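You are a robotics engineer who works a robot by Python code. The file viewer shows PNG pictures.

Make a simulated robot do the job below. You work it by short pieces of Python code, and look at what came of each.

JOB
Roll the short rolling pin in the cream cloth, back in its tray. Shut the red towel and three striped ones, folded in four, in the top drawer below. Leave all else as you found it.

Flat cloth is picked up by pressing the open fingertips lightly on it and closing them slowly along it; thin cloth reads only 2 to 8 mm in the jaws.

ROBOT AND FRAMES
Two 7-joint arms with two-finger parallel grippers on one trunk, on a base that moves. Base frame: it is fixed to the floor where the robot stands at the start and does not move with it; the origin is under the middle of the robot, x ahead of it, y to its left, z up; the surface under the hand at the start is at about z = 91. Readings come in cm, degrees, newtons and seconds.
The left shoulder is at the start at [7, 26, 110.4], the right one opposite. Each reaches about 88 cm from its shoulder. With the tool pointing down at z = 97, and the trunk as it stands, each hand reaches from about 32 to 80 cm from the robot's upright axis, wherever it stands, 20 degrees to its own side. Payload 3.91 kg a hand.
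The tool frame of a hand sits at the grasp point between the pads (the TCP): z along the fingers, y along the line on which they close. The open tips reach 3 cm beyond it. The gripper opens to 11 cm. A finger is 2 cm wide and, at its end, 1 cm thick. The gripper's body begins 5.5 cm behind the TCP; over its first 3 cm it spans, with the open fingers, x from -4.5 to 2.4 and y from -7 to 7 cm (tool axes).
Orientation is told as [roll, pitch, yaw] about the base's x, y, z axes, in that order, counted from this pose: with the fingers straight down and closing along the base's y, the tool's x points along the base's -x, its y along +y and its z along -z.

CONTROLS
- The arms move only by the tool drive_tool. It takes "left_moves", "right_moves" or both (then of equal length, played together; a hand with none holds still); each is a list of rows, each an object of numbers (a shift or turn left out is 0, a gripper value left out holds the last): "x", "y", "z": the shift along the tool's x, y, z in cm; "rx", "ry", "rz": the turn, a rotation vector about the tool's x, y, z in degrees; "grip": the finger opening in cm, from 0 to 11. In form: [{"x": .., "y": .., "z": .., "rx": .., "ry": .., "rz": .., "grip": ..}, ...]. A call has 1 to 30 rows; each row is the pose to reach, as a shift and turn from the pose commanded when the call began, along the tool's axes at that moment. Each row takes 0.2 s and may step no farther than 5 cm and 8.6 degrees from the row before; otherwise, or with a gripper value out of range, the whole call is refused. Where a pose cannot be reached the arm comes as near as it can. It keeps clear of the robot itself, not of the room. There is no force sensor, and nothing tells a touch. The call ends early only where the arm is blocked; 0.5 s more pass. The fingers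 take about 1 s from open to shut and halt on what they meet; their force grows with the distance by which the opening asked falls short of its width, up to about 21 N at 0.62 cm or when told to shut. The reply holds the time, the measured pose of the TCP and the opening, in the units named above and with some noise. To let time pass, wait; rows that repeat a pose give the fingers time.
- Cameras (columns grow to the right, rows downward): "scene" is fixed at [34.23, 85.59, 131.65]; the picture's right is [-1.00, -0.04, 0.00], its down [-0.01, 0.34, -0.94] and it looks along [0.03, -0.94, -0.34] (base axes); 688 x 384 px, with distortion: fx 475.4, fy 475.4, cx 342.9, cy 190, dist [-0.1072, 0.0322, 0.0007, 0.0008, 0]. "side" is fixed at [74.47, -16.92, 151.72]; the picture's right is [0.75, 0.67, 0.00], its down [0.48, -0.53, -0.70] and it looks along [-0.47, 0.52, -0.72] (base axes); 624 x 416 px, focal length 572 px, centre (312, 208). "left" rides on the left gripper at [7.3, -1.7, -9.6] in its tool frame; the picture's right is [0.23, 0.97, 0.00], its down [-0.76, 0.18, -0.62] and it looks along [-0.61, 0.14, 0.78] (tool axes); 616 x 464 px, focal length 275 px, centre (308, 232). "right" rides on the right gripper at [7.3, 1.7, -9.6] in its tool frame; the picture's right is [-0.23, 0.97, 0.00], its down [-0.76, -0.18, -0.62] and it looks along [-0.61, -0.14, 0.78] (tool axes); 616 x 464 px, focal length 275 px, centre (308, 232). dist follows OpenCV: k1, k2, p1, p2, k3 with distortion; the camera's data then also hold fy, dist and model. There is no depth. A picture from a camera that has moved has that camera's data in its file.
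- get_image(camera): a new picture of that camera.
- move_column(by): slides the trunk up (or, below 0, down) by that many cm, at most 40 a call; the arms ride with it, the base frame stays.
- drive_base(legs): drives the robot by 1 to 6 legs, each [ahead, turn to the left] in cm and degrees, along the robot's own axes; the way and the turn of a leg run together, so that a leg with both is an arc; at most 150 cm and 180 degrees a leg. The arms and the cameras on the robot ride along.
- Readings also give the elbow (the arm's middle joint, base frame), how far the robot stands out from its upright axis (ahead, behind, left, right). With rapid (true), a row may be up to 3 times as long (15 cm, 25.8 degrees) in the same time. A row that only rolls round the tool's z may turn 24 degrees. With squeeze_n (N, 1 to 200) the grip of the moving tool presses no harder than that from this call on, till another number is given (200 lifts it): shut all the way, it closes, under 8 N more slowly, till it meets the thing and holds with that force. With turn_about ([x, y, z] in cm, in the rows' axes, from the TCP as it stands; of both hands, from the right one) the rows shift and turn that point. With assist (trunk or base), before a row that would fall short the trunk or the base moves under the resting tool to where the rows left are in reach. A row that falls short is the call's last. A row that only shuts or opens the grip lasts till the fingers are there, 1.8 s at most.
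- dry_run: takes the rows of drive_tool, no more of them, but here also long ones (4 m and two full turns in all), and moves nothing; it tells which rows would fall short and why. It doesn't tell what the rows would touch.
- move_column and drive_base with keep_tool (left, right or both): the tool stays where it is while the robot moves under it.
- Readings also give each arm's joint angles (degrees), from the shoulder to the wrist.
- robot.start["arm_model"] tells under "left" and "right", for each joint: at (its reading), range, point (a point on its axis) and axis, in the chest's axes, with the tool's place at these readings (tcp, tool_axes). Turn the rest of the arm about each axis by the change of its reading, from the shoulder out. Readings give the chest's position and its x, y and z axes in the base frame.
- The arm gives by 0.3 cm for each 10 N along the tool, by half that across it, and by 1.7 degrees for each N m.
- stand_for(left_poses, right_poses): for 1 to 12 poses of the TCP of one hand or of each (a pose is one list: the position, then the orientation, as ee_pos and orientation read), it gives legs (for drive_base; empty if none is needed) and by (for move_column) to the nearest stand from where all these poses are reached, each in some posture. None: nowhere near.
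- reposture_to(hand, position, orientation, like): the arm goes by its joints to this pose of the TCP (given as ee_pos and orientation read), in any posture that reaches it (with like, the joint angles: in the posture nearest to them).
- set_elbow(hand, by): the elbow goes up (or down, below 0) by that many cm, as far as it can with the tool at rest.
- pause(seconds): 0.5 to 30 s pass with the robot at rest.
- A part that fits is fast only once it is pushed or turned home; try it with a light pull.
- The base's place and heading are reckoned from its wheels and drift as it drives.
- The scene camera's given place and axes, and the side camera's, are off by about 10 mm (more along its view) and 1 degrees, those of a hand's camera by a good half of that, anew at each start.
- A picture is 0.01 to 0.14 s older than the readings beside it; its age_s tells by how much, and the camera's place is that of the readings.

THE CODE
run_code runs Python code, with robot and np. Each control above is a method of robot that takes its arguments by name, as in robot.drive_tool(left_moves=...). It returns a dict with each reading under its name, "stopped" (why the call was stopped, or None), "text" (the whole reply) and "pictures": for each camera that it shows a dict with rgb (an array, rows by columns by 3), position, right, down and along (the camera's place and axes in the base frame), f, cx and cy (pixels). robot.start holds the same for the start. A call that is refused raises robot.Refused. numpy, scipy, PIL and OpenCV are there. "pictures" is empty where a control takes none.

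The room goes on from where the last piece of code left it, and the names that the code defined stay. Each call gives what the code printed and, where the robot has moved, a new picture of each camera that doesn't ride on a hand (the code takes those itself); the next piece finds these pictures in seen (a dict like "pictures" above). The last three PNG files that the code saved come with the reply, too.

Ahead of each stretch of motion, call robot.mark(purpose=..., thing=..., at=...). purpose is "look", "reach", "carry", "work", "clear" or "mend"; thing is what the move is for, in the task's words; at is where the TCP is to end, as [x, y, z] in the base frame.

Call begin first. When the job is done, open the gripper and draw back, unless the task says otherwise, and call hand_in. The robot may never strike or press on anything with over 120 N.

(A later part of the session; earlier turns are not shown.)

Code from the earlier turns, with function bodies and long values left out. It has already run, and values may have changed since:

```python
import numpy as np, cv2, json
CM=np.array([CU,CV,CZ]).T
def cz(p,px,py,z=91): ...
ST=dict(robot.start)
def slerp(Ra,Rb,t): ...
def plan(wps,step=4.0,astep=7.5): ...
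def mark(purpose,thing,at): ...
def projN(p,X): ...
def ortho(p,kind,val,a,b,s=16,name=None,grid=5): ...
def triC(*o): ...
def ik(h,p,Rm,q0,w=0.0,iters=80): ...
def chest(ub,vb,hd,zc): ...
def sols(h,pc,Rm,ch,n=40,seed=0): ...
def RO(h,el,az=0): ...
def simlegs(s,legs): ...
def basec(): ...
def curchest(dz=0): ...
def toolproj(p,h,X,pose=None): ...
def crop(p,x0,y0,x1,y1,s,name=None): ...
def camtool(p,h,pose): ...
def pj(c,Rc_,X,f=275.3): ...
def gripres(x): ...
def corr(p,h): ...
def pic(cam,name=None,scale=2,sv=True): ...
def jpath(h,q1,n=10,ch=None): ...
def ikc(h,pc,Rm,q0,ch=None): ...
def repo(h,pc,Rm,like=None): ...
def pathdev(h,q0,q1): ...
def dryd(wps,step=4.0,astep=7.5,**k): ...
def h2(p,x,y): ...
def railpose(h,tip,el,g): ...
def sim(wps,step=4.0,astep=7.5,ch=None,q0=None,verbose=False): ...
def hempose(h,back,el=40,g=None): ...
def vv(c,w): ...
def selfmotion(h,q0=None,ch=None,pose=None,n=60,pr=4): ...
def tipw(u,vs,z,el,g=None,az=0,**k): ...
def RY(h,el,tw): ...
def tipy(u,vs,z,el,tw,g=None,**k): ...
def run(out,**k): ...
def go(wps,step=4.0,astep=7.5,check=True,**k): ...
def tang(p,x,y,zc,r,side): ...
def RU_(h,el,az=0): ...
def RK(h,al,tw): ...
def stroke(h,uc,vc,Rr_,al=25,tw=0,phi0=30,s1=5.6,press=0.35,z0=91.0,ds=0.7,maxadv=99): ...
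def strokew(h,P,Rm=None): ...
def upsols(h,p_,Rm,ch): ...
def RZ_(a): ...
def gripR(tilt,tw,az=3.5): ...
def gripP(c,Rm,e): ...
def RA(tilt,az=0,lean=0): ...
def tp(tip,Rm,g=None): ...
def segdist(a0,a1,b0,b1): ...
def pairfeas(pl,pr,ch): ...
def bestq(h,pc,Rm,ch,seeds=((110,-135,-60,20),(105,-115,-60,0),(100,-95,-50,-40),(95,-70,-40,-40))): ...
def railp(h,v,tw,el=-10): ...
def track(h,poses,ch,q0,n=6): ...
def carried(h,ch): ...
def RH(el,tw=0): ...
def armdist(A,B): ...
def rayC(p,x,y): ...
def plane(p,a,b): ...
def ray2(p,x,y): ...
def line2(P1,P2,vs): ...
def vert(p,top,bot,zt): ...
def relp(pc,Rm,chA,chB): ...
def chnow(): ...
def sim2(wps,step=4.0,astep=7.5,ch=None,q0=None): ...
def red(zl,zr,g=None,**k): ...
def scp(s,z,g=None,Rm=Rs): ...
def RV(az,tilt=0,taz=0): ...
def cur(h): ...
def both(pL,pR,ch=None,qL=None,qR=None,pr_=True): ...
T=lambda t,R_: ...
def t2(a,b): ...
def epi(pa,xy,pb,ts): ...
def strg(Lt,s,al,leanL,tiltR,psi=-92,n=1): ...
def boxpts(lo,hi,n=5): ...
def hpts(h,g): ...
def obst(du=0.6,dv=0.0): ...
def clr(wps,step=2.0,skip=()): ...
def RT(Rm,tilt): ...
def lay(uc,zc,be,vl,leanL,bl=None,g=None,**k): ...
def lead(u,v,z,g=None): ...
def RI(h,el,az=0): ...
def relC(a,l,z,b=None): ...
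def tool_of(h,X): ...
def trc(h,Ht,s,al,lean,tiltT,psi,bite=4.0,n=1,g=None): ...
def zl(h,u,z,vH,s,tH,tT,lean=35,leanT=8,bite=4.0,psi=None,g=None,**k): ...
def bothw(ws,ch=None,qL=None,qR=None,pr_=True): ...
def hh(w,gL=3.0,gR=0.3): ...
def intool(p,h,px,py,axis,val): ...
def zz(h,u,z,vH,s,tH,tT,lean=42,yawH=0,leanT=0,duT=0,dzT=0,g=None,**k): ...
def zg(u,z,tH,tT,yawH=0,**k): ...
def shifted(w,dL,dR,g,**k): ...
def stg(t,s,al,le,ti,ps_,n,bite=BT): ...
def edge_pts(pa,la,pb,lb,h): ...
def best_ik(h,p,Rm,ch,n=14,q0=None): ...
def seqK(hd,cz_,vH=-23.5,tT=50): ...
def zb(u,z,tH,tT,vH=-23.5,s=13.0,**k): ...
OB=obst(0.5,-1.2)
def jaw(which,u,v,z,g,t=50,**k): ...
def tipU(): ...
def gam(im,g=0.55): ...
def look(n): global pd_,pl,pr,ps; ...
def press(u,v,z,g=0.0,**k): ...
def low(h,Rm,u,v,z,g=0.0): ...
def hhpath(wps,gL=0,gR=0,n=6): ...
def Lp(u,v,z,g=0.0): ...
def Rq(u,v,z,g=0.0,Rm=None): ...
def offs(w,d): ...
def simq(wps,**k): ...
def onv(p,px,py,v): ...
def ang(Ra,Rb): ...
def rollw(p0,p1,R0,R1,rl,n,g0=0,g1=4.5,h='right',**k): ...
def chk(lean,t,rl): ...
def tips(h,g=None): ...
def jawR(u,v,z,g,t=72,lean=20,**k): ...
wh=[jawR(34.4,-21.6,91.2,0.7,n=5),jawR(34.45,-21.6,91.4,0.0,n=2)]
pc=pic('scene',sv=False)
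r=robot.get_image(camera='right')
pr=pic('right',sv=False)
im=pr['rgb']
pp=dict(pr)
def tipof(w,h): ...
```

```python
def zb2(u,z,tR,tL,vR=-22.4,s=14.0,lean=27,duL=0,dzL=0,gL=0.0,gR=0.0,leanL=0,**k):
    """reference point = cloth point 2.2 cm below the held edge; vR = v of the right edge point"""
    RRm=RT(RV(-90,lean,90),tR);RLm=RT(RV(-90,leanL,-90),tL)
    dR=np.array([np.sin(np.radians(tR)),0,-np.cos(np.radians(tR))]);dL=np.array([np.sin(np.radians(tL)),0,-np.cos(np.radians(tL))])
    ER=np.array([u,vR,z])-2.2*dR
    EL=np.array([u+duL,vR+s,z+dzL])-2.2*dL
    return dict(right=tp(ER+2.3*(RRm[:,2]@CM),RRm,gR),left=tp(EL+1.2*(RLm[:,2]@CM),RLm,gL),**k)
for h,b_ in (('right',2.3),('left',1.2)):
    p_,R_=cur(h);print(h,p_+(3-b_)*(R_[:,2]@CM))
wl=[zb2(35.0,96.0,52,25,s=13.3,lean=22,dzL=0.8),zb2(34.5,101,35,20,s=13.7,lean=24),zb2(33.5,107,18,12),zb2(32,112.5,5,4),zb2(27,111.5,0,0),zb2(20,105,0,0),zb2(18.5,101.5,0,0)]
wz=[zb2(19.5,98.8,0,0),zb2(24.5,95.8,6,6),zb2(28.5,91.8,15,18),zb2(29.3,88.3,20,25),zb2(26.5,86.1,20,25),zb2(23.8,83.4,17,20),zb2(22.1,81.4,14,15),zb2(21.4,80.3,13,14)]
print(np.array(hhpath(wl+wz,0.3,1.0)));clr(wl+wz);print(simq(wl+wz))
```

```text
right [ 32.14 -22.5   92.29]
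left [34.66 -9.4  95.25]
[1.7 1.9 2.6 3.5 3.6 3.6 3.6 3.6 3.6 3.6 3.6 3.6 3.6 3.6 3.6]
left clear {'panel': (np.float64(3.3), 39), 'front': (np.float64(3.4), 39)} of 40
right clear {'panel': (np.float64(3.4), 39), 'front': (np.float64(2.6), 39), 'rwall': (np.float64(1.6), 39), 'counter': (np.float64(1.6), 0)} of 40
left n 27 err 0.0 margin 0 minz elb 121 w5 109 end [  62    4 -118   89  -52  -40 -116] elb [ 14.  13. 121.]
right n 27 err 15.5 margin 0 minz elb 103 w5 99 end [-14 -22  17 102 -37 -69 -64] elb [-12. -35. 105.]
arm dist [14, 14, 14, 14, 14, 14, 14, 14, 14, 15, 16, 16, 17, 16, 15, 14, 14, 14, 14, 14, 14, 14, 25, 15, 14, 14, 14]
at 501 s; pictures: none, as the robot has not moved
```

```python
print(ST['right_joint angles'],ST['left_joint angles'])
print([ (j['range']) for j in robot.start['arm_model']['right']['joints']] if 'joints' in robot.start['arm_model']['right'] else robot.start['arm_model']['right'])
for i in range(1,len(wl+wz)+1):
    print(i,simq((wl+wz)[:i]).split('\n')[:2])
print(dryd(wl+wz,step=5,astep=8.5))
```

```text
[6.6, 21.3, -70.3, 97.1, 59.9, -23.9, -67.0] [72.2, 2.4, -103.3, 85.2, -61.5, -39.0, -120.4]
{'at': [146.71, 2.06, -120.45, 97.92, -53.48, 52.32, -172.53], 'range': [[-66.0, 170.0], [-23.0, 147.0], [-147.0, 147.0], [2.0, 144.0], [-84.0, 84.0], [-115.0, 115.0], [-172.0, 172.0]], 'point': [[6.98, -18.8, 0.01], [6.98, -26.03, 0.0], [13.21, -26.44, 9.49], [29.1, -24.73, 30.83], [39.35, -4.55, 24.83], [45.45, -3.75, 20.1], [45.46, -3.76, 14.6]], 'axis': [[0.0, -1.0, -0.0002], [0.836, 0.0001, -0.5488], [0.5484, -0.0361, 0.8354], [-0.7106, 0.5064, 0.4884], [0.6039, 0.0829, 0.7927], [-0.1328, 0.9911, -0.0025], [0.0023, -0.0022, -1.0]], 'slides': [False, False, False, False, False, False, False], 'tcp': [45.49, -3.79, 1.1], 'tool_axes':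 [[-1.0, -0.0029, -0.0023], [-0.0029, 1.0, -0.0022], [0.0023, -0.0022, -1.0]]}
1 ['left n 3 err 0.0 margin 16 minz elb 129 w5 122 end [  75    3 -101   91  -68  -38 -114] elb [ 17.  14. 130.]', 'right n 3 err 0.0 margin 28 minz elb 105 w5 100 end [ 12  27 -64 116  46 -56 -59] elb [ 10. -58. 107.]']
2 ['left n 6 err 0.0 margin 8 minz elb 129 w5 122 end [  80    3  -97   92  -76  -29 -111] elb [ 18.  14. 133.]', 'right n 6 err 0.5 margin 0 minz elb 105 w5 100 end [ -1 -23  11 125 -27 -84 -73] elb [ -5. -32. 105.]']
3 ['left n 9 err 0.0 margin 0 minz elb 129 w5 122 end [  87    2  -92   90  -84  -15 -109] elb [ 19.  13. 138.]', 'right n 9 err 0.5 margin 0 minz elb 105 w5 100 end [  12  -23    7  127   -1 -115  -84] elb [  3. -29. 107.]']
4 ['left n 11 err 0.0 margin 0 minz elb 129 w5 122 end [  97    1  -95   88  -84    3 -109] elb [ 19.  12. 145.]', 'right n 11 err 12.0 margin 0 minz elb 105 w5 100 end [  25  -22    9  129    1 -115  -76] elb [ 10. -27. 110.]']
5 ['left n 13 err 0.0 margin 0 minz elb 129 w5 122 end [  96    2  -95   98  -84    6 -101] elb [ 19.  13. 144.]', 'right n 13 err 15.5 margin 0 minz elb 105 w5 100 end [  21  -22    5  136    3 -115  -73] elb [  8. -28. 109.]']
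6 ['left n 16 err 0.0 margin 0 minz elb 129 w5 122 end [ 89   4 -99 113 -82  -5 -89] elb [ 18.  15. 139.]', 'right n 16 err 15.5 margin 0 minz elb 103 w5 100 end [   3   -7  -19  139   25 -115  -72] elb [  0. -39. 103.]']
7 ['left n 17 err 0.0 margin 0 minz elb 129 w5 122 end [  85    4 -102  113  -81  -10  -88] elb [ 18.  15. 136.]', 'right n 17 err 15.5 margin 0 minz elb 103 w5 100 end [  -2   -2  -25  136   34 -115  -76] elb [ -2. -43. 103.]']
8 ['left n 18 err 0.0 margin 0 minz elb 129 w5 122 end [  82    4 -104  108  -79  -12  -93] elb [ 18.  14. 134.]', 'right n 18 err 15.5 margin 0 minz elb 103 w5 100 end [  -3   -4  -23  131   37 -115  -83] elb [ -3. -42. 103.]']
9 ['left n 20 err 0.0 margin 0 minz elb 129 w5 122 end [  79    3 -106   99  -74  -19 -101] elb [ 18.  14. 133.]', 'right n 20 err 15.5 margin 0 minz elb 103 w5 100 end [  -2   -7  -17  123   42 -108  -98] elb [ -3. -40. 103.]']
10 ['left n 22 err 0.0 margin 0 minz elb 129 w5 121 end [  75    3 -110   95  -65  -34 -108] elb [ 17.  14. 129.]', 'right n 22 err 15.5 margin 0 minz elb 103 w5 100 end [  -2  -20   -4  115   47  -93 -124] elb [ -5. -33. 105.]']
11 ['left n 23 err 0.0 margin 0 minz elb 126 w5 116 end [  70    4 -114   93  -55  -44 -114] elb [ 16.  14. 126.]', 'right n 23 err 15.5 margin 0 minz elb 103 w5 100 end [  -1  -23   18  112   32  -82 -137] elb [ -5. -32. 105.]']
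12 ['left n 24 err 0.0 margin 0 minz elb 125 w5 114 end [  67    5 -117   95  -53  -48 -113] elb [ 15.  14. 125.]', 'right n 24 err 15.5 margin 0 minz elb 103 w5 100 end [ -9 -23  20 109 -42 -73 -64] elb [-10. -33. 105.]']
13 ['left n 25 err 0.0 margin 0 minz elb 123 w5 112 end [  65    4 -118   93  -53  -45 -114] elb [ 14.  14. 123.]', 'right n 25 err 15.5 margin 0 minz elb 103 w5 100 end [-13 -23  18 107 -39 -70 -64] elb [-12. -34. 105.]']
14 ['left n 26 err 0.0 margin 0 minz elb 122 w5 110 end [  63    4 -118   90  -53  -40 -115] elb [ 14.  13. 122.]', 'right n 26 err 15.5 margin 0 minz elb 103 w5 100 end [-13 -22  18 104 -38 -70 -64] elb [-12. -34. 105.]']
15 ['left n 27 err 0.0 margin 0 minz elb 121 w5 109 end [  62    4 -118   89  -52  -40 -116] elb [ 14.  13. 121.]', 'right n 27 err 15.5 margin 0 minz elb 103 w5 99 end [-14 -22  17 102 -37 -69 -64] elb [-12. -35. 105.]']
(25, "right hand would fall short: row 6 (row 6: the arm can't take that pose from this posture; short by 1.6 cm and 5.0 degrees; another posture of the arm reaches the last pose; with assist the robot looks for a place from which the rows are in reach)")
at 501 s; pictures: scene, side
```

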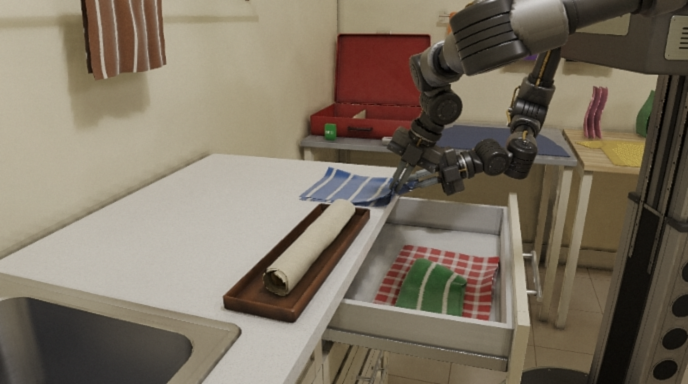

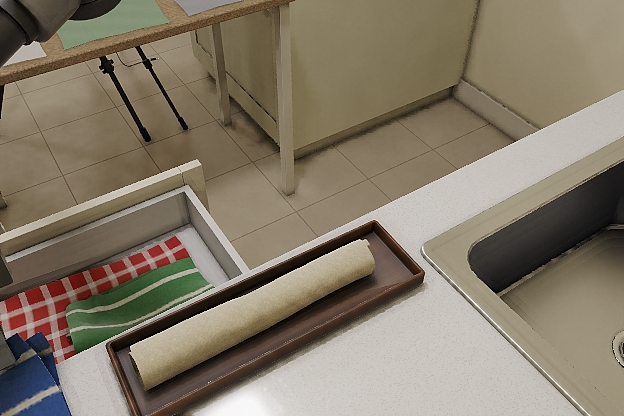

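```python
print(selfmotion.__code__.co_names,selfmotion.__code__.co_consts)
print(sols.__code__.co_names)
r_=selfmotion('right')
print(type(r_))
for w_ in [wl[0],wl[1],wl[3],wl[6],wz[3],wz[-1]]:
    S=sols('right',w_['right'][0],w_['right'][1],chnow(),n=40)
    print(np.round(w_['right'][0],1),len(S))
    for s_ in S[:6]: print('   ',s_)
```

```text
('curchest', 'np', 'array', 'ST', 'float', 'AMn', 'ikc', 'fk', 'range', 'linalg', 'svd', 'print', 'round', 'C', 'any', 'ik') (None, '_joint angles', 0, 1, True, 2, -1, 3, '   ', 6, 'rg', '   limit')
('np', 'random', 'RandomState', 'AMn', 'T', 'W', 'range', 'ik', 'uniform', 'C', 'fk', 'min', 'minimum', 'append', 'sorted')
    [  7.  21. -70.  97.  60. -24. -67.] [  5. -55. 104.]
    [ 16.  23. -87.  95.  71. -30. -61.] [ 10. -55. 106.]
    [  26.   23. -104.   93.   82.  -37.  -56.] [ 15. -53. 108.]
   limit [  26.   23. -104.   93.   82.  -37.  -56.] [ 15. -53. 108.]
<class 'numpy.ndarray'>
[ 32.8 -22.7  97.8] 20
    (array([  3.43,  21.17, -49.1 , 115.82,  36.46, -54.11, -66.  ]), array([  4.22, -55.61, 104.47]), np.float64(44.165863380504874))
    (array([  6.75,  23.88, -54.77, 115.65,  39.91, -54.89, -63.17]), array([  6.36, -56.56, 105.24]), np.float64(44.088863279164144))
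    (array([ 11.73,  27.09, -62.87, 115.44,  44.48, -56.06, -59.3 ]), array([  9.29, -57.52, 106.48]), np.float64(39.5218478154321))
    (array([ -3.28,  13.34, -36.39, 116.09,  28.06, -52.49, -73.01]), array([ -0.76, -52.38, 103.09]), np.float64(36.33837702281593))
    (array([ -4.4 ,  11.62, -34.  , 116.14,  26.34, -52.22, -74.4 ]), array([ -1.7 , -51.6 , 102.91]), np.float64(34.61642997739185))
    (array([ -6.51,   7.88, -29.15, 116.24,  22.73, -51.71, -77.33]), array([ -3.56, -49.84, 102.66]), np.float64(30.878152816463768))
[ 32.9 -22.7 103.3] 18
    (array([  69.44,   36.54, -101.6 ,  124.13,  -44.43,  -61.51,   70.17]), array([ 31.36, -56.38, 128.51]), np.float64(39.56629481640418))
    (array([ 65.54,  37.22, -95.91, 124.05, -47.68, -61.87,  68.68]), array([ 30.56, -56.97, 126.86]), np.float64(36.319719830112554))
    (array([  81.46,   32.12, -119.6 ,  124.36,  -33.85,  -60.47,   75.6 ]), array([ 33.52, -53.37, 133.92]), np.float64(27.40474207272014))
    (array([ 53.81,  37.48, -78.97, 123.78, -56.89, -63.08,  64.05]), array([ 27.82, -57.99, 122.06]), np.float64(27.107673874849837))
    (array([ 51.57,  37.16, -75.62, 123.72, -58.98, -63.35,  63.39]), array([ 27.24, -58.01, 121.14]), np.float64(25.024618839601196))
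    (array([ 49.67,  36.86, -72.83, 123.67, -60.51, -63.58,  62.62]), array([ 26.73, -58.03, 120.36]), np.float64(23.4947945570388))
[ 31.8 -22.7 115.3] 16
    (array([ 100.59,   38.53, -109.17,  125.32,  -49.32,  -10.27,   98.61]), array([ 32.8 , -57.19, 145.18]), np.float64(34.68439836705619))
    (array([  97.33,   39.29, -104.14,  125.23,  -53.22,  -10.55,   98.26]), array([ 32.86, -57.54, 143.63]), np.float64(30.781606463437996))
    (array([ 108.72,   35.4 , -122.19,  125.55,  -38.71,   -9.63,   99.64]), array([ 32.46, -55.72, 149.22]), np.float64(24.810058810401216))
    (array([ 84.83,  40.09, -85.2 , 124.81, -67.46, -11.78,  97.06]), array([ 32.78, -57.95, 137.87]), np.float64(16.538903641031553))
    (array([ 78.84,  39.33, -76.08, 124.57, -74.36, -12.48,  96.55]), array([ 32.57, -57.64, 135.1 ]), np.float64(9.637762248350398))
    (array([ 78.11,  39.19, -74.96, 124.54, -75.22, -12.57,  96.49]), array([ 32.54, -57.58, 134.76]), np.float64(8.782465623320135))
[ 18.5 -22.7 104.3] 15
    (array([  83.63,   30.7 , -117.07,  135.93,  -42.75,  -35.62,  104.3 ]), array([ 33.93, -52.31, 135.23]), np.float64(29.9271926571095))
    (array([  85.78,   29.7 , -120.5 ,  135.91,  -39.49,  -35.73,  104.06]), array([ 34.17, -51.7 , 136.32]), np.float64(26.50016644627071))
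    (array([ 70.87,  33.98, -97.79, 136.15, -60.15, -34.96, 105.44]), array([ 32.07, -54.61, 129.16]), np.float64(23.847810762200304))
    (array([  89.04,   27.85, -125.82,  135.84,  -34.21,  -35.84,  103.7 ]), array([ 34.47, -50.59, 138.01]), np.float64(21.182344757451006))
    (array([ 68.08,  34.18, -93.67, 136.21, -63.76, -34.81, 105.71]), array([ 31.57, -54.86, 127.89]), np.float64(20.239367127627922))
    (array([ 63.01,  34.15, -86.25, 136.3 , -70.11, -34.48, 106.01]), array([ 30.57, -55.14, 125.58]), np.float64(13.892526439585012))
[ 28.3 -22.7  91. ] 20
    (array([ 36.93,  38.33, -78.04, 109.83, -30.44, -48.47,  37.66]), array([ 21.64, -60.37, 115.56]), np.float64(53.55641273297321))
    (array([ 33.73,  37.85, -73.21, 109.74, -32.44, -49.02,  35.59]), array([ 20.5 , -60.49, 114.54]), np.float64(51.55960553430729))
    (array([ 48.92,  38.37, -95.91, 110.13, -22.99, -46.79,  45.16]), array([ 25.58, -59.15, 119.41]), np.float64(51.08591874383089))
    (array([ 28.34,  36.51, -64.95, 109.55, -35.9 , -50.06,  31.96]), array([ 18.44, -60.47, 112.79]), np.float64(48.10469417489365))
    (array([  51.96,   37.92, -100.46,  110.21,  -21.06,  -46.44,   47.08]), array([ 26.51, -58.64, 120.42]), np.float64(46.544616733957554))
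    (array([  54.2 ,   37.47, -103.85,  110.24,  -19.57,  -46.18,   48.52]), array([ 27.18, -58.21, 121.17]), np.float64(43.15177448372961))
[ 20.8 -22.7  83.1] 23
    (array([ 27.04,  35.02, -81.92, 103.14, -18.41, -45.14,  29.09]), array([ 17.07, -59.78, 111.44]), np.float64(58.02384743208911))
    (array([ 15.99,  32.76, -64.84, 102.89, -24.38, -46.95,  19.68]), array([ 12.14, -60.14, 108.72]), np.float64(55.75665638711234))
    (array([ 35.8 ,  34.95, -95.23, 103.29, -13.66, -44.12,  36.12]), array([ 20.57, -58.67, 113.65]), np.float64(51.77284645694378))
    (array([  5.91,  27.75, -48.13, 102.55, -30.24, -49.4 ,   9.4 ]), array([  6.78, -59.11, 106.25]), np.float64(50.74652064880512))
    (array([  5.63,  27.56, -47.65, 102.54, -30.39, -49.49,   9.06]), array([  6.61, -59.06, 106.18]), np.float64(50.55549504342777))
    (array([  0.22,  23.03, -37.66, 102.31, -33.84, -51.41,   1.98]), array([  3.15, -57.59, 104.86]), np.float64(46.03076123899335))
at 501 s; pictures: none, as the robot has not moved
```

```python
qR=np.array(ST['right_joint angles'])
def after(wps,h='right',q=None):
    out=plan(wps,2.0,4.0)
    return out
o_=plan([wl[0]],2.0,4.0);print(type(o_),o_.keys() if hasattr(o_,'keys') else len(o_))
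for cand in [zb2(35.0,96.0,52,25,s=13.3,lean=22,dzL=0.8),zb2(34.8,95,42,25,s=13.3,lean=22,dzL=0.8),zb2(34.6,95,32,25,s=13.3,lean=24,dzL=0.8),zb2(34.8,95,42,25,s=13.3,lean=15,dzL=0.8)]:
    P0=cur('right');q=qR.copy()
    for t_ in np.linspace(0,1,15)[1:]:
        r_=ikc('right',P0[0]*(1-t_)+cand['right'][0]*t_,slerp(P0[1],cand['right'][1],t_),q)
        q=r_[0]
    print('pose',np.round(cand['right'][0],1),r_)
    selfmotion('right',q0=q,pose=cand['right'][:2],n=80,pr=6)
```

```text
<class 'dict'> dict_keys(['left', 'right'])
pose [ 32.8 -22.7  97.8] (array([ 12.46,  27.38, -64.39, 115.54,  45.76, -56.19, -59.26]), np.float64(0.0018610270754088449))
    [ 12.  27. -64. 116.  46. -56. -59.] [ 10. -58. 107.]
    [ 30.  32. -90. 115.  58. -60. -48.] [ 18. -58. 111.]
    [  47.   30. -117.  114.   70.  -65.  -37.] [ 25. -55. 116.]
    [  63.   22. -142.  113.   81.  -71.  -23.] [ 30. -49. 122.]
   limit [  65.   20. -146.  113.   83.  -72.  -21.] [ 31. -48. 123.]
pose [ 32.9 -22.7  97.1] (array([ 13.14,  29.54, -54.56, 116.51,  14.25, -65.48, -32.65]), np.float64(0.0030203481393591947))
    [ 13.  30. -55. 117.  14. -65. -33.] [ 11. -59. 108.]
    [ 30.  37. -78. 116.  15. -67. -12.] [ 19. -60. 113.]
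    [  49.   38. -101.  117.   14.  -68.    7.] [ 25. -59. 119.]
    [  66.   33. -123.  117.   11.  -69.   29.] [ 31. -55. 125.]
    [  80.   23. -142.  117.    6.  -69.   54.] [ 34. -48. 132.]
   limit [  82.   21. -145.  117.    5.  -69.   58.] [ 34. -47. 133.]
pose [ 33.1 -22.7  97.4] (array([ 13.63,  24.41, -31.59, 115.09, -47.82, -65.63,  10.51]), np.float64(0.0028561523377502226))
    [ 14.  24. -32. 115. -48. -66.  11.] [ 12. -56. 107.]
    [ 29.  35. -56. 115. -40. -62.  27.] [ 19. -60. 113.]
    [ 47.  39. -82. 116. -32. -59.  40.] [ 25. -60. 119.]
    [  65.   37. -109.  116.  -22.  -57.   53.] [ 30. -57. 126.]
    [  81.   28. -134.  116.  -12.  -56.   66.] [ 34. -51. 133.]
   limit [  88.   20. -146.  116.   -5.  -55.   74.] [ 35. -47. 136.]
pose [ 32.9 -22.6  97.1] (array([ 13.  ,  20.53, -59.42, 114.48,  53.4 , -70.99, -70.11]), np.float64(0.0035764393142551794))
    [ 13.  21. -59. 114.  53. -71. -70.] [  9. -53. 105.]
    [ 26.  29. -77. 115.  46. -75. -45.] [ 17. -56. 110.]
    [ 37.  34. -88. 116.  29. -77. -18.] [ 21. -58. 114.]
    [ 45.  35. -94. 116.   7. -77.   9.] [ 25. -58. 117.]
    [ 52.  34. -97. 116. -16. -77.  35.] [ 27. -56. 120.]
    [  61.   30. -104.  115.  -37.  -76.   62.] [ 30. -53. 123.]
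    [  71.   23. -117.  115.  -51.  -73.   89.] [ 33. -48. 128.]
    [  83.   10. -136.  115.  -53.  -69.  113.] [ 34. -39. 133.]
   limit [  87.    2. -146.  115.  -51.  -66.  124.] [ 33. -34. 136.]
at 501 s; pictures: none, as the robot has not moved
```

```python
wl=[zb2(34.6,94.3,52,25,s=13.3,lean=25,dzL=0.3),zb2(34.6,96,33,22,s=13.7,lean=28),zb2(34.3,101,22,18,lean=28),zb2(33.5,107,13,11),zb2(32,112.5,5,4),zb2(27,111.5,0,0),zb2(20,105,0,0),zb2(18.5,101.5,0,0)]
print(np.array(hhpath(wl,0.3,1.0)));clr(wl)
for i in range(1,len(wl)+1):
    print(i,simq(wl[:i]).split('\n')[1])
print(dryd(wl+wz,step=5,astep=8.5))
```

```text
[1.8 2.2 3.1 3.6 3.6 3.6 3.6 3.6]
left clear {'counter': (np.float64(3.6), 0)} of 26
right clear {'counter': (np.float64(1.5), 0)} of 26
1 right n 3 err 0.0 margin 29 minz elb 105 w5 100 end [ 13  30 -66 113  38 -51 -50] elb [ 10. -59. 107.]
2 right n 6 err 0.0 margin 27 minz elb 105 w5 100 end [ 22  35 -48 117 -37 -59  18] elb [ 16. -61. 111.]
3 right n 8 err 0.0 margin 4 minz elb 105 w5 100 end [ 38  32 -45 119 -80 -48  63] elb [ 24. -57. 116.]
4 right n 10 err 0.0 margin 0 minz elb 105 w5 100 end [ 59  36 -60 123 -84 -30  86] elb [ 30. -57. 125.]
5 right n 12 err 0.0 margin 0 minz elb 105 w5 100 end [ 71  37 -64 125 -84 -14  96] elb [ 32. -57. 131.]
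6 right n 14 err 0.0 margin 0 minz elb 105 w5 100 end [ 70  36 -65 131 -84 -12 105] elb [ 32. -56. 130.]
7 right n 17 err 0.0 margin 0 minz elb 105 w5 100 end [ 60  33 -72 139 -84 -27 112] elb [ 31. -54. 125.]
8 right n 18 err 0.0 margin 0 minz elb 105 w5 100 end [ 54  32 -73 137 -82 -34 107] elb [ 29. -55. 121.]
(26, 'every row is in reach')
at 501 s; pictures: scene, side
```

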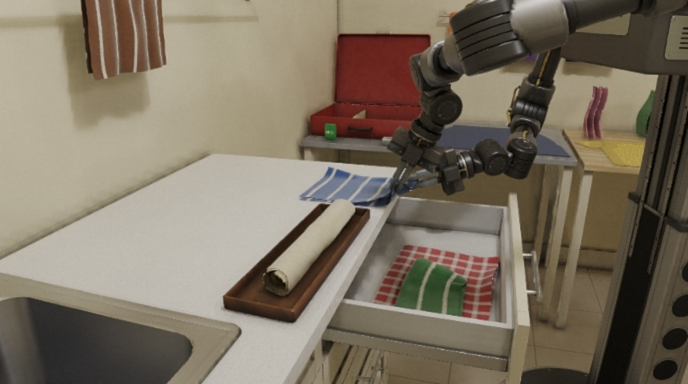

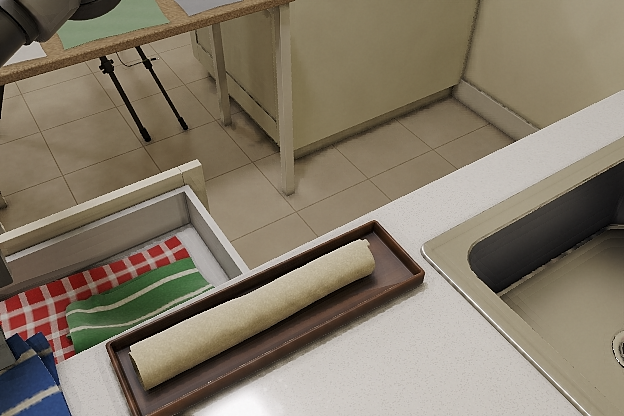

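```python
mark('carry','blue striped towel',wl[-1]['right'][0])
go(wl[:4],step=1.8,astep=5.5)
print(cur('right')[0],ST['right_gripper_width'],cur('left')[0],ST['left_gripper_width'],ST['right_joint angles'],ST['stopped'])
pc=pic('scene',sv=False);crop(pc,320,90,460,240,7,'a_crop')
pr=pic('right','a_right',2)
pl=pic('left','a_left',2)
```

```text
[ 32.47 -22.84 109.88] 1.04 [ 32.57  -8.43 111.11] 0.26 [64.7, 37.9, -68.8, 124.1, -77.7, -28.6, 87.7] None
at 506 s; pictures: scene, side, a_crop.png, a_right.png, a_left.png
```

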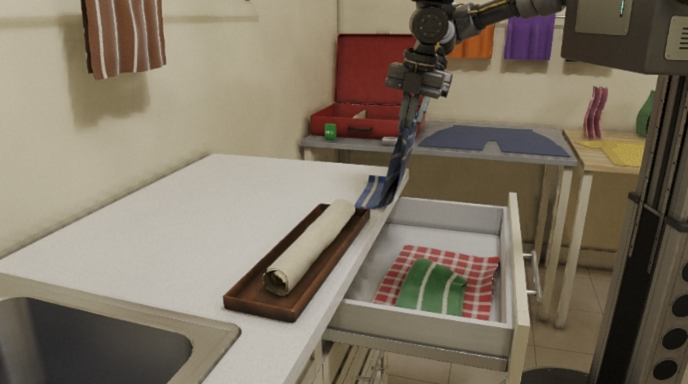

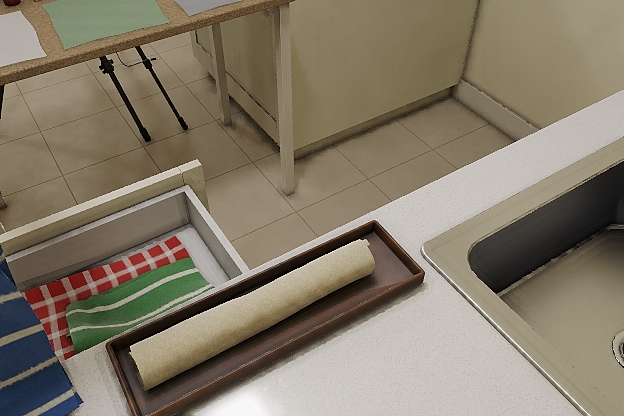

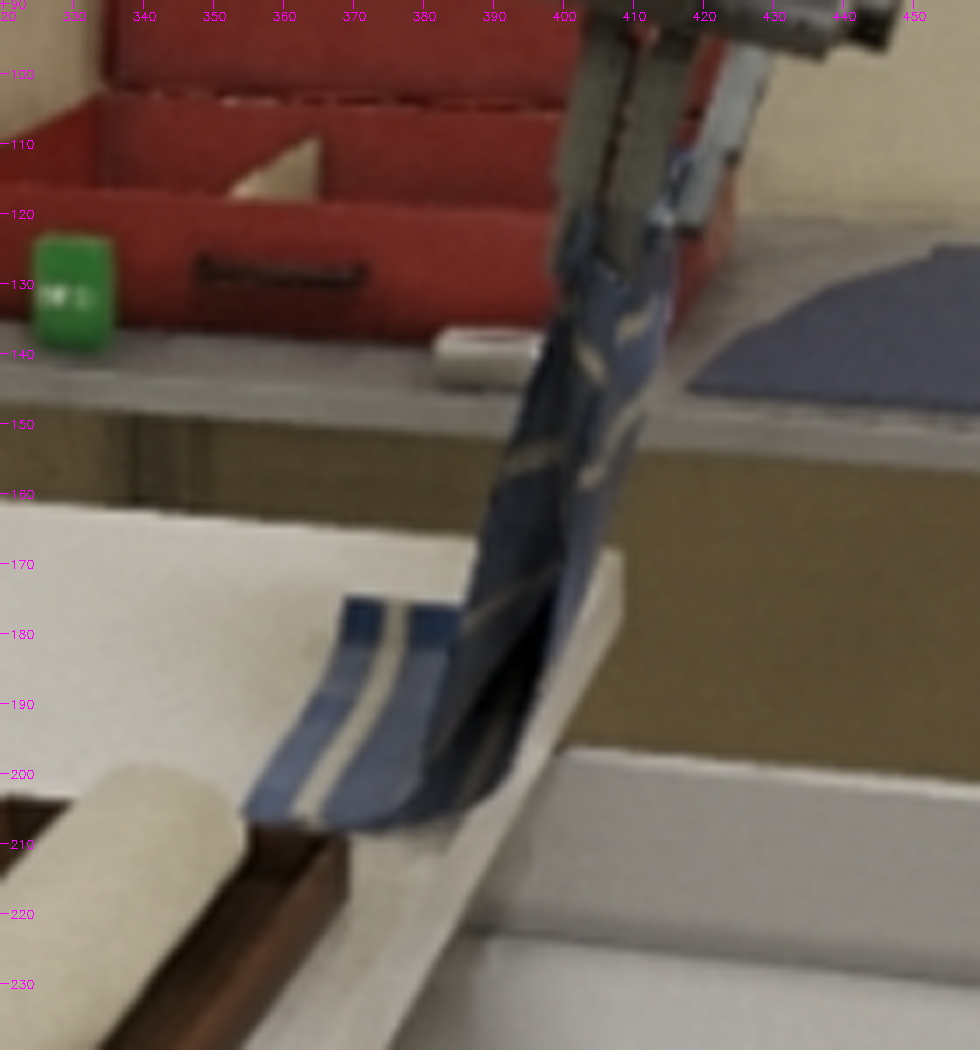

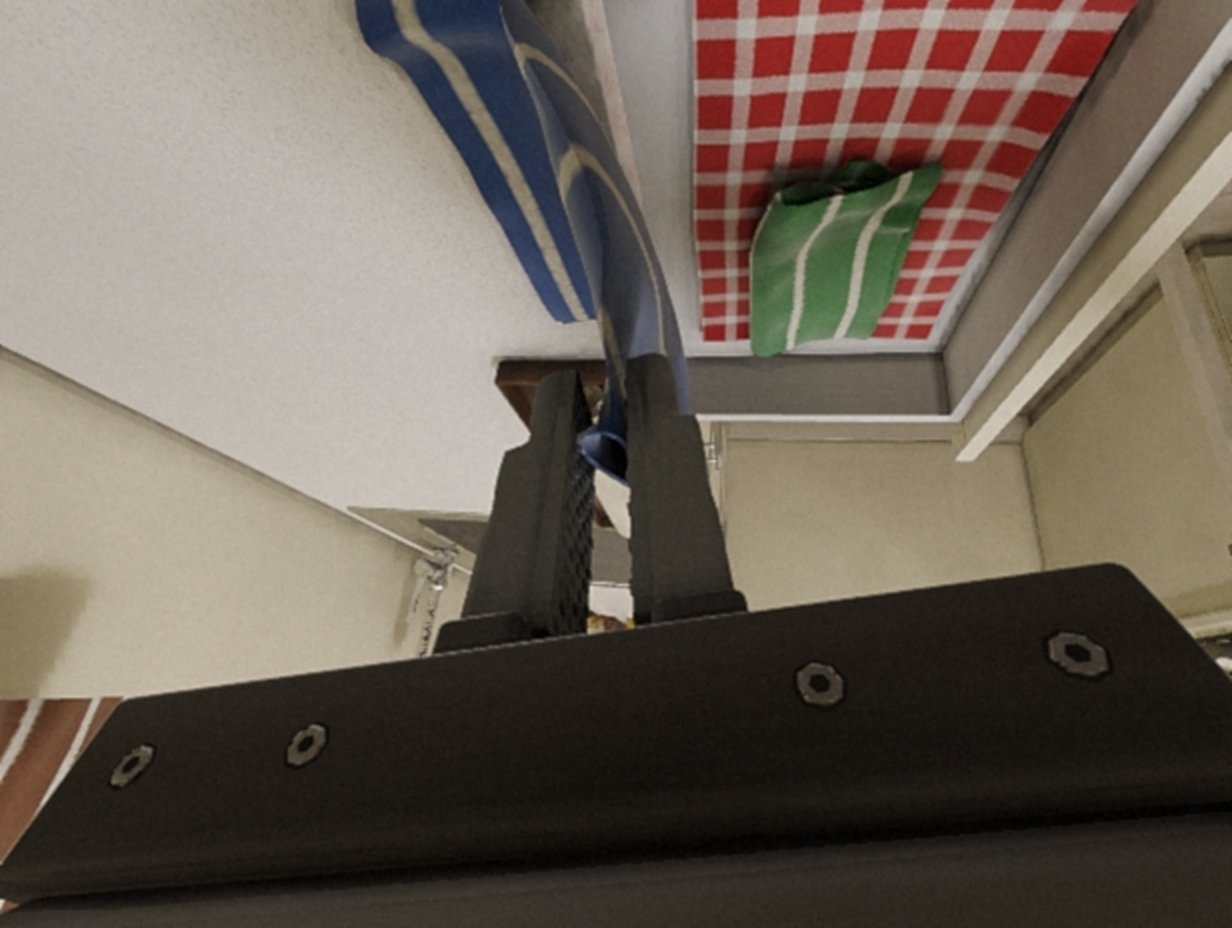

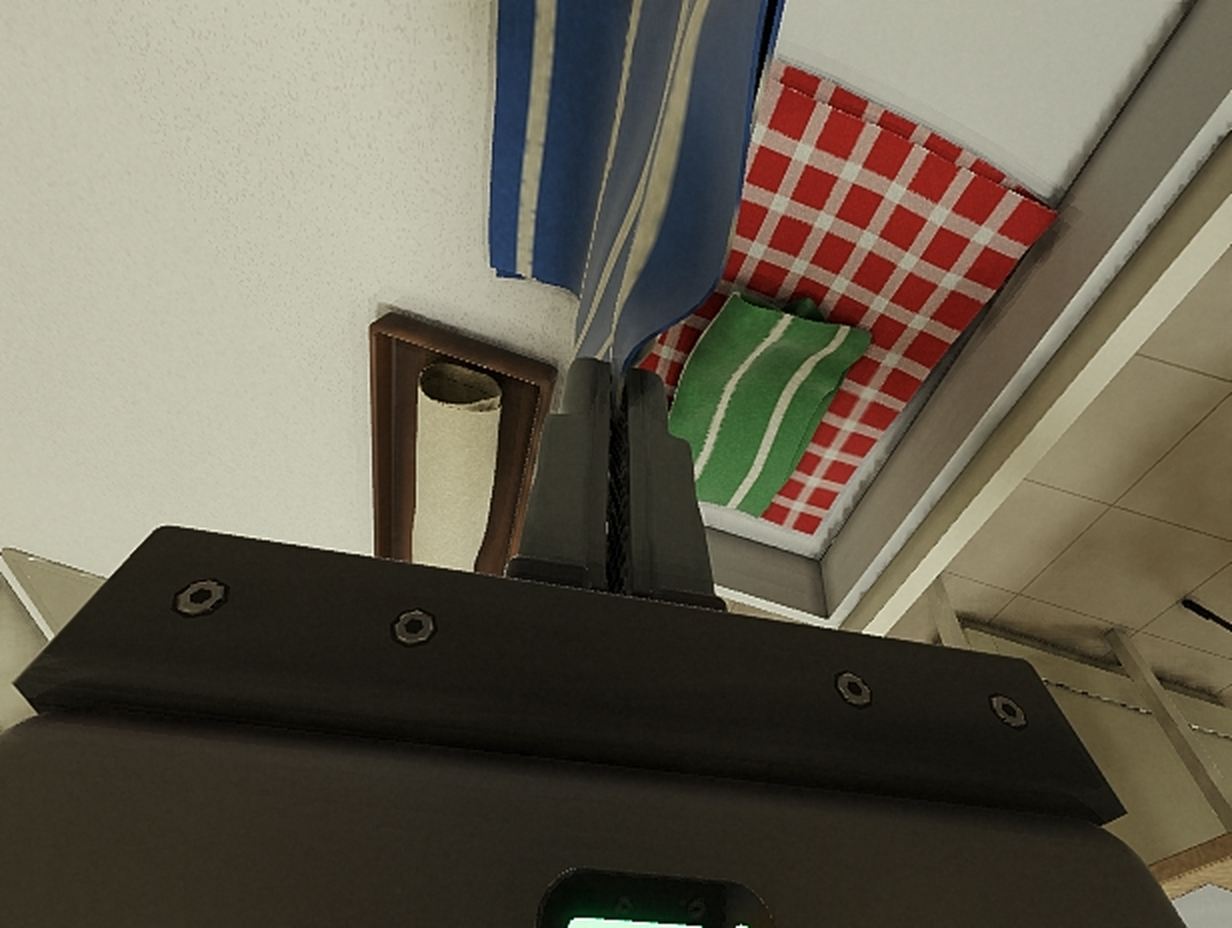

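```python
S_=14.3
wl2=[zb2(32.5,112.8,5,4,s=S_),zb2(30,114,2,2,s=S_,step=1.3),zb2(26,112,0,0,s=S_),zb2(20.5,106,0,0,s=S_),zb2(18.5,101.8,0,0,s=S_,step=1.3)]
mark('carry','blue striped towel',wl2[-1]['right'][0])
go(wl2,step=1.8,astep=5.5)
print(cur('right')[0],ST['right_gripper_width'],cur('left')[0],ST['left_gripper_width'],ST['right_joint angles'],ST['stopped'])
pc=pic('scene',sv=False);crop(pc,390,110,530,290,6,'a_crop')
pr=pic('right','a_right',2)
pl=pic('left','a_left',2)
```

```text
[ 18.11 -22.8  104.79] 1.04 [ 18.29  -8.27 105.85] 0.26 [65.1, 33.6, -88.8, 137.9, -69.1, -35.2, 108.1] None
at 512 s; pictures: scene, side, a_crop.png, a_right.png, a_left.png
```

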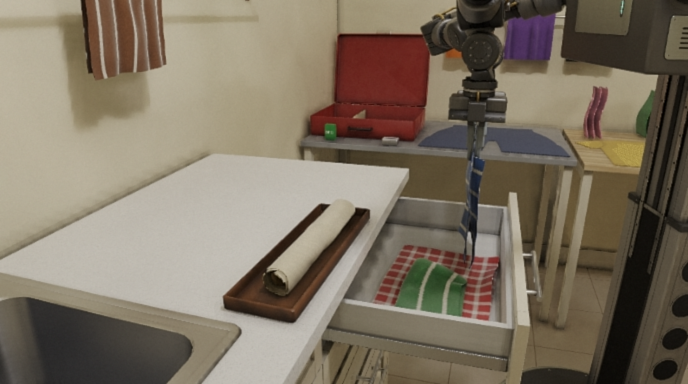

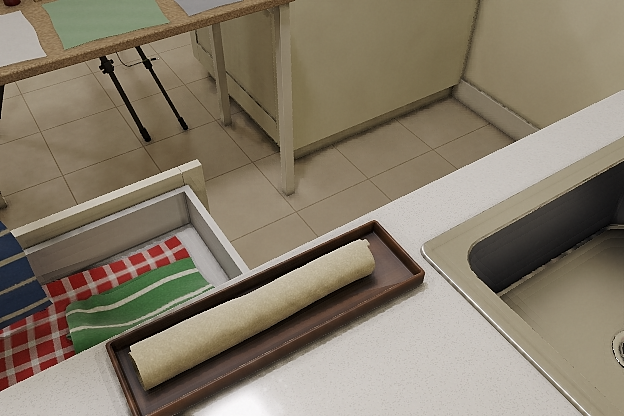

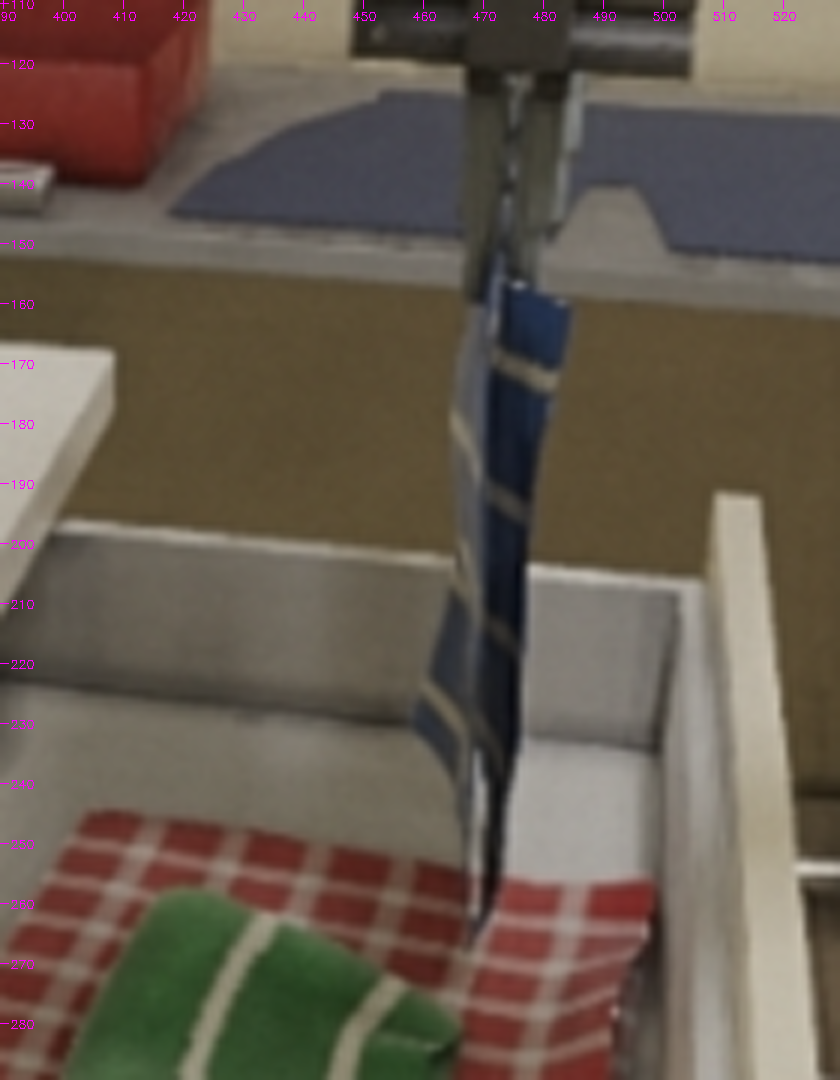

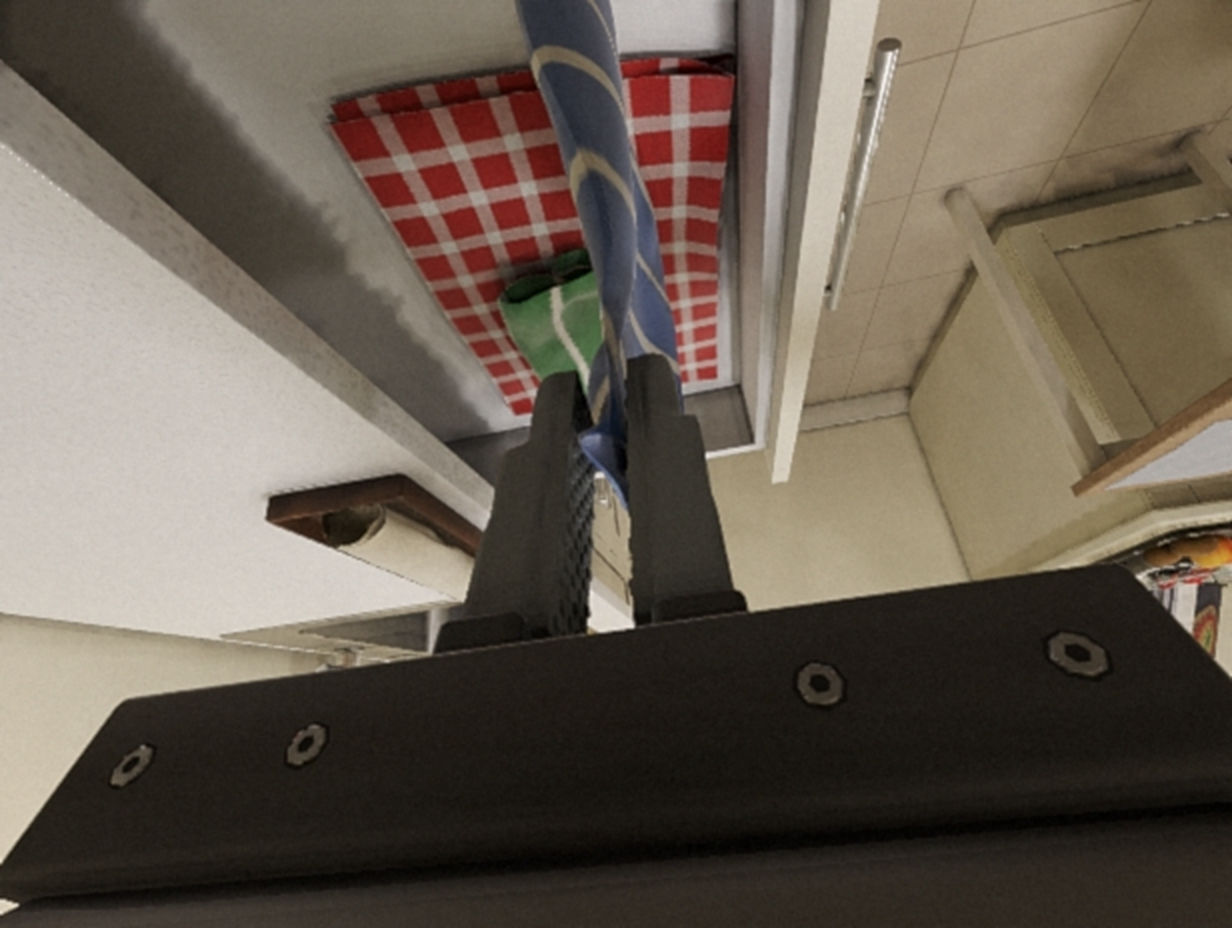

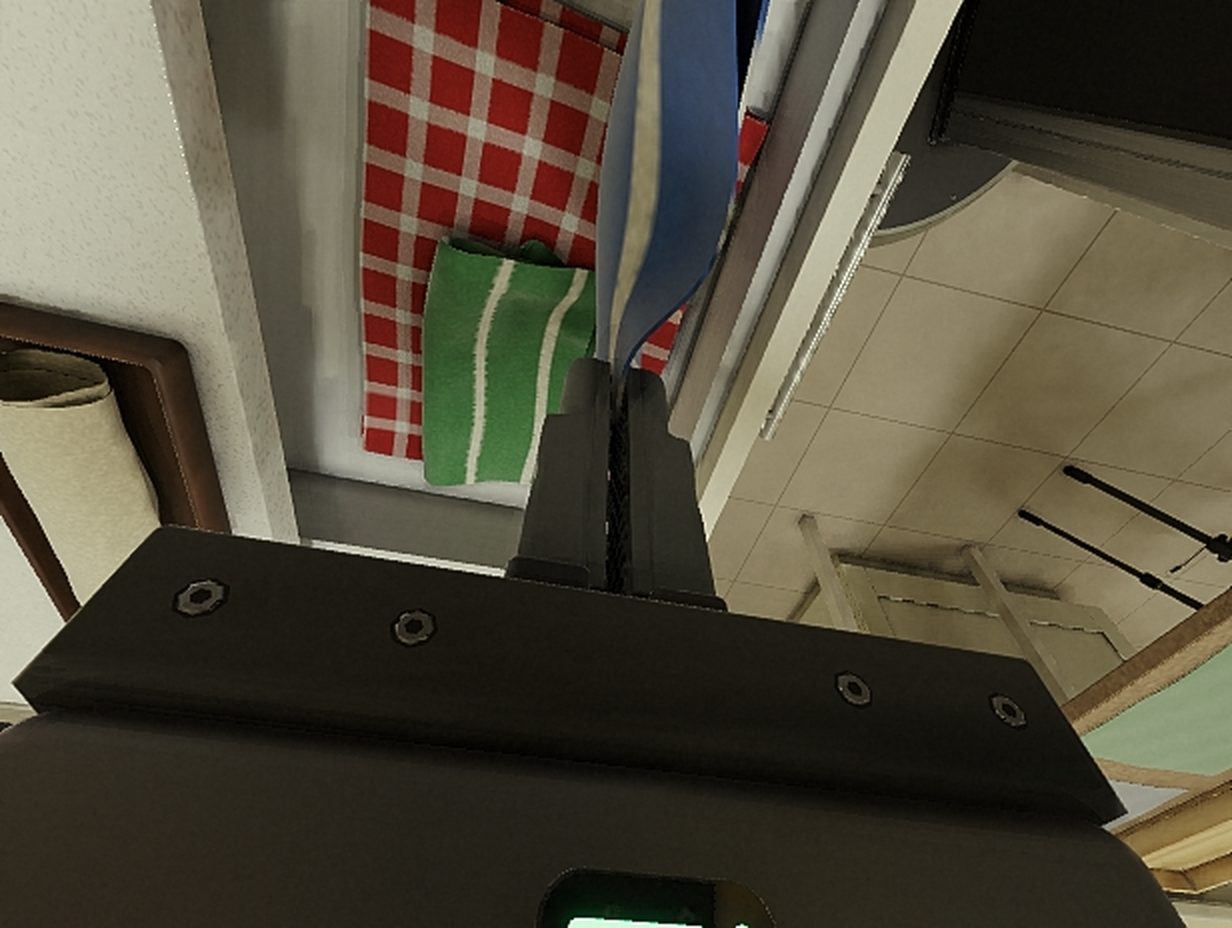

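```python
ps=pic('side',sv=False);crop(ps,0,200,130,350,7,'a_side')
o_=np.array([18.29,-7.3,102.85])-onv(pc,474,160.5,-7.3);print(o_)
print('hem',onv(pc,467.5,268,-5)+o_,onv(pc,470,262,-5)+o_,'fold',onv(pc,458.5,229,-24)+o_)
print(triC((pc,467.5,268),(ps,53,303)))
print('green corner',cz(pl,221,119,79.5),cz(pl,268,121,79),cz(pl,212,241,79),'red',cz(pl,182,225,77.9),cz(pr,166,61,77.9),cz(pr,366,39,77.9))
print('front wall/floor',cz(pr,368,10,77.4),'rwall in scene',onv(pc,440,228,-30.4)+o_)
```

```text
[ 5.6  -0.   -1.21]
hem [17.34 -5.   78.76] [16.95 -5.   80.33] fold [ 20.94 -24.    79.53]
(array([12.34, -2.62, 80.5 ]), [0.91, 0.91])
green corner [28.68 -2.87 79.5 ] [22.88 -3.86 79.  ] [29.5  18.66 79.  ] red [34.91 17.23 77.9 ] [ 32.71 -16.04  77.9 ] [ 10.53 -12.58  77.9 ]
front wall/floor [ 10.21 -15.15  77.4 ] rwall in scene [ 26.25 -30.4   76.35]
at 512 s; pictures: a_side.png
```

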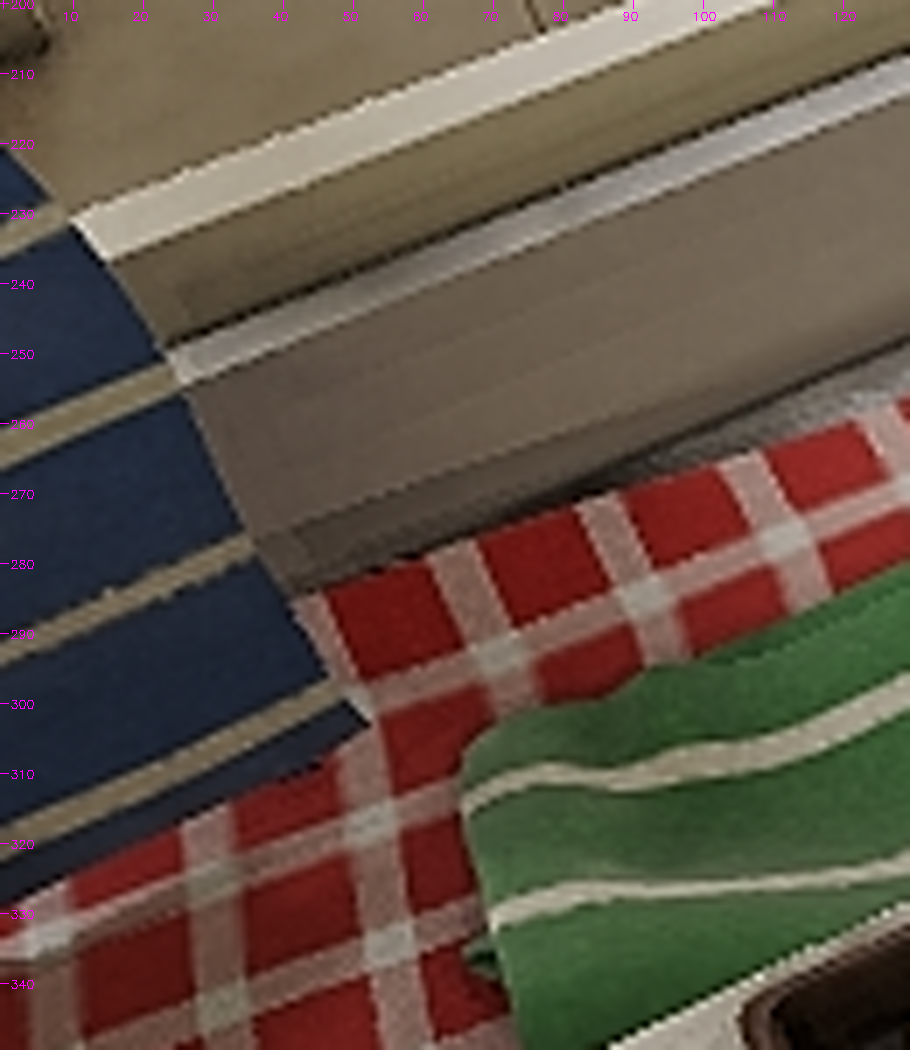

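```python
kw=dict(vR=-23.0,s=S_,lean=25)
wz=[zb2(19.3,99.4,0,0,**kw),zb2(24.5,95.9,6,6,**kw),zb2(28.5,91.8,15,18,**kw),zb2(29.3,88.3,20,25,**kw),zb2(26.5,86.1,20,25,**kw),zb2(23.8,83.4,17,20,**kw),zb2(22.1,81.4,14,15,**kw),zb2(21.4,80.3,13,14,**kw)]
print(np.array(hhpath(wz,0.3,1.0)));clr(wz)
mark('work','blue striped towel',wz[-1]['right'][0])
go(wz[:4],step=1.3,astep=5)
print(cur('right')[0],ST['right_gripper_width'],cur('left')[0],ST['left_gripper_width'],ST['right_joint angles'],ST['stopped'])
pc=pic('scene',sv=False);crop(pc,380,170,520,300,7,'a_crop')
pr=pic('right','a_right',2)
pl=pic('left','a_left',2)
```

```text
[3.6 3.6 3.6 3.6 3.6 3.6 3.6 3.6]
left clear {'panel': (np.float64(3.3), 17), 'front': (np.float64(3.4), 17)} of 18
right clear {'panel': (np.float64(3.4), 17), 'front': (np.float64(2.6), 17), 'rwall': (np.float64(2.1), 17)} of 18
[ 28.01 -23.38  91.11] 1.04 [27.51 -8.73 92.07] 0.26 [44.4, 38.7, -88.9, 111.5, -28.8, -50.0, 44.7] None
at 516 s; pictures: scene, side, a_crop.png, a_right.png, a_left.png
```

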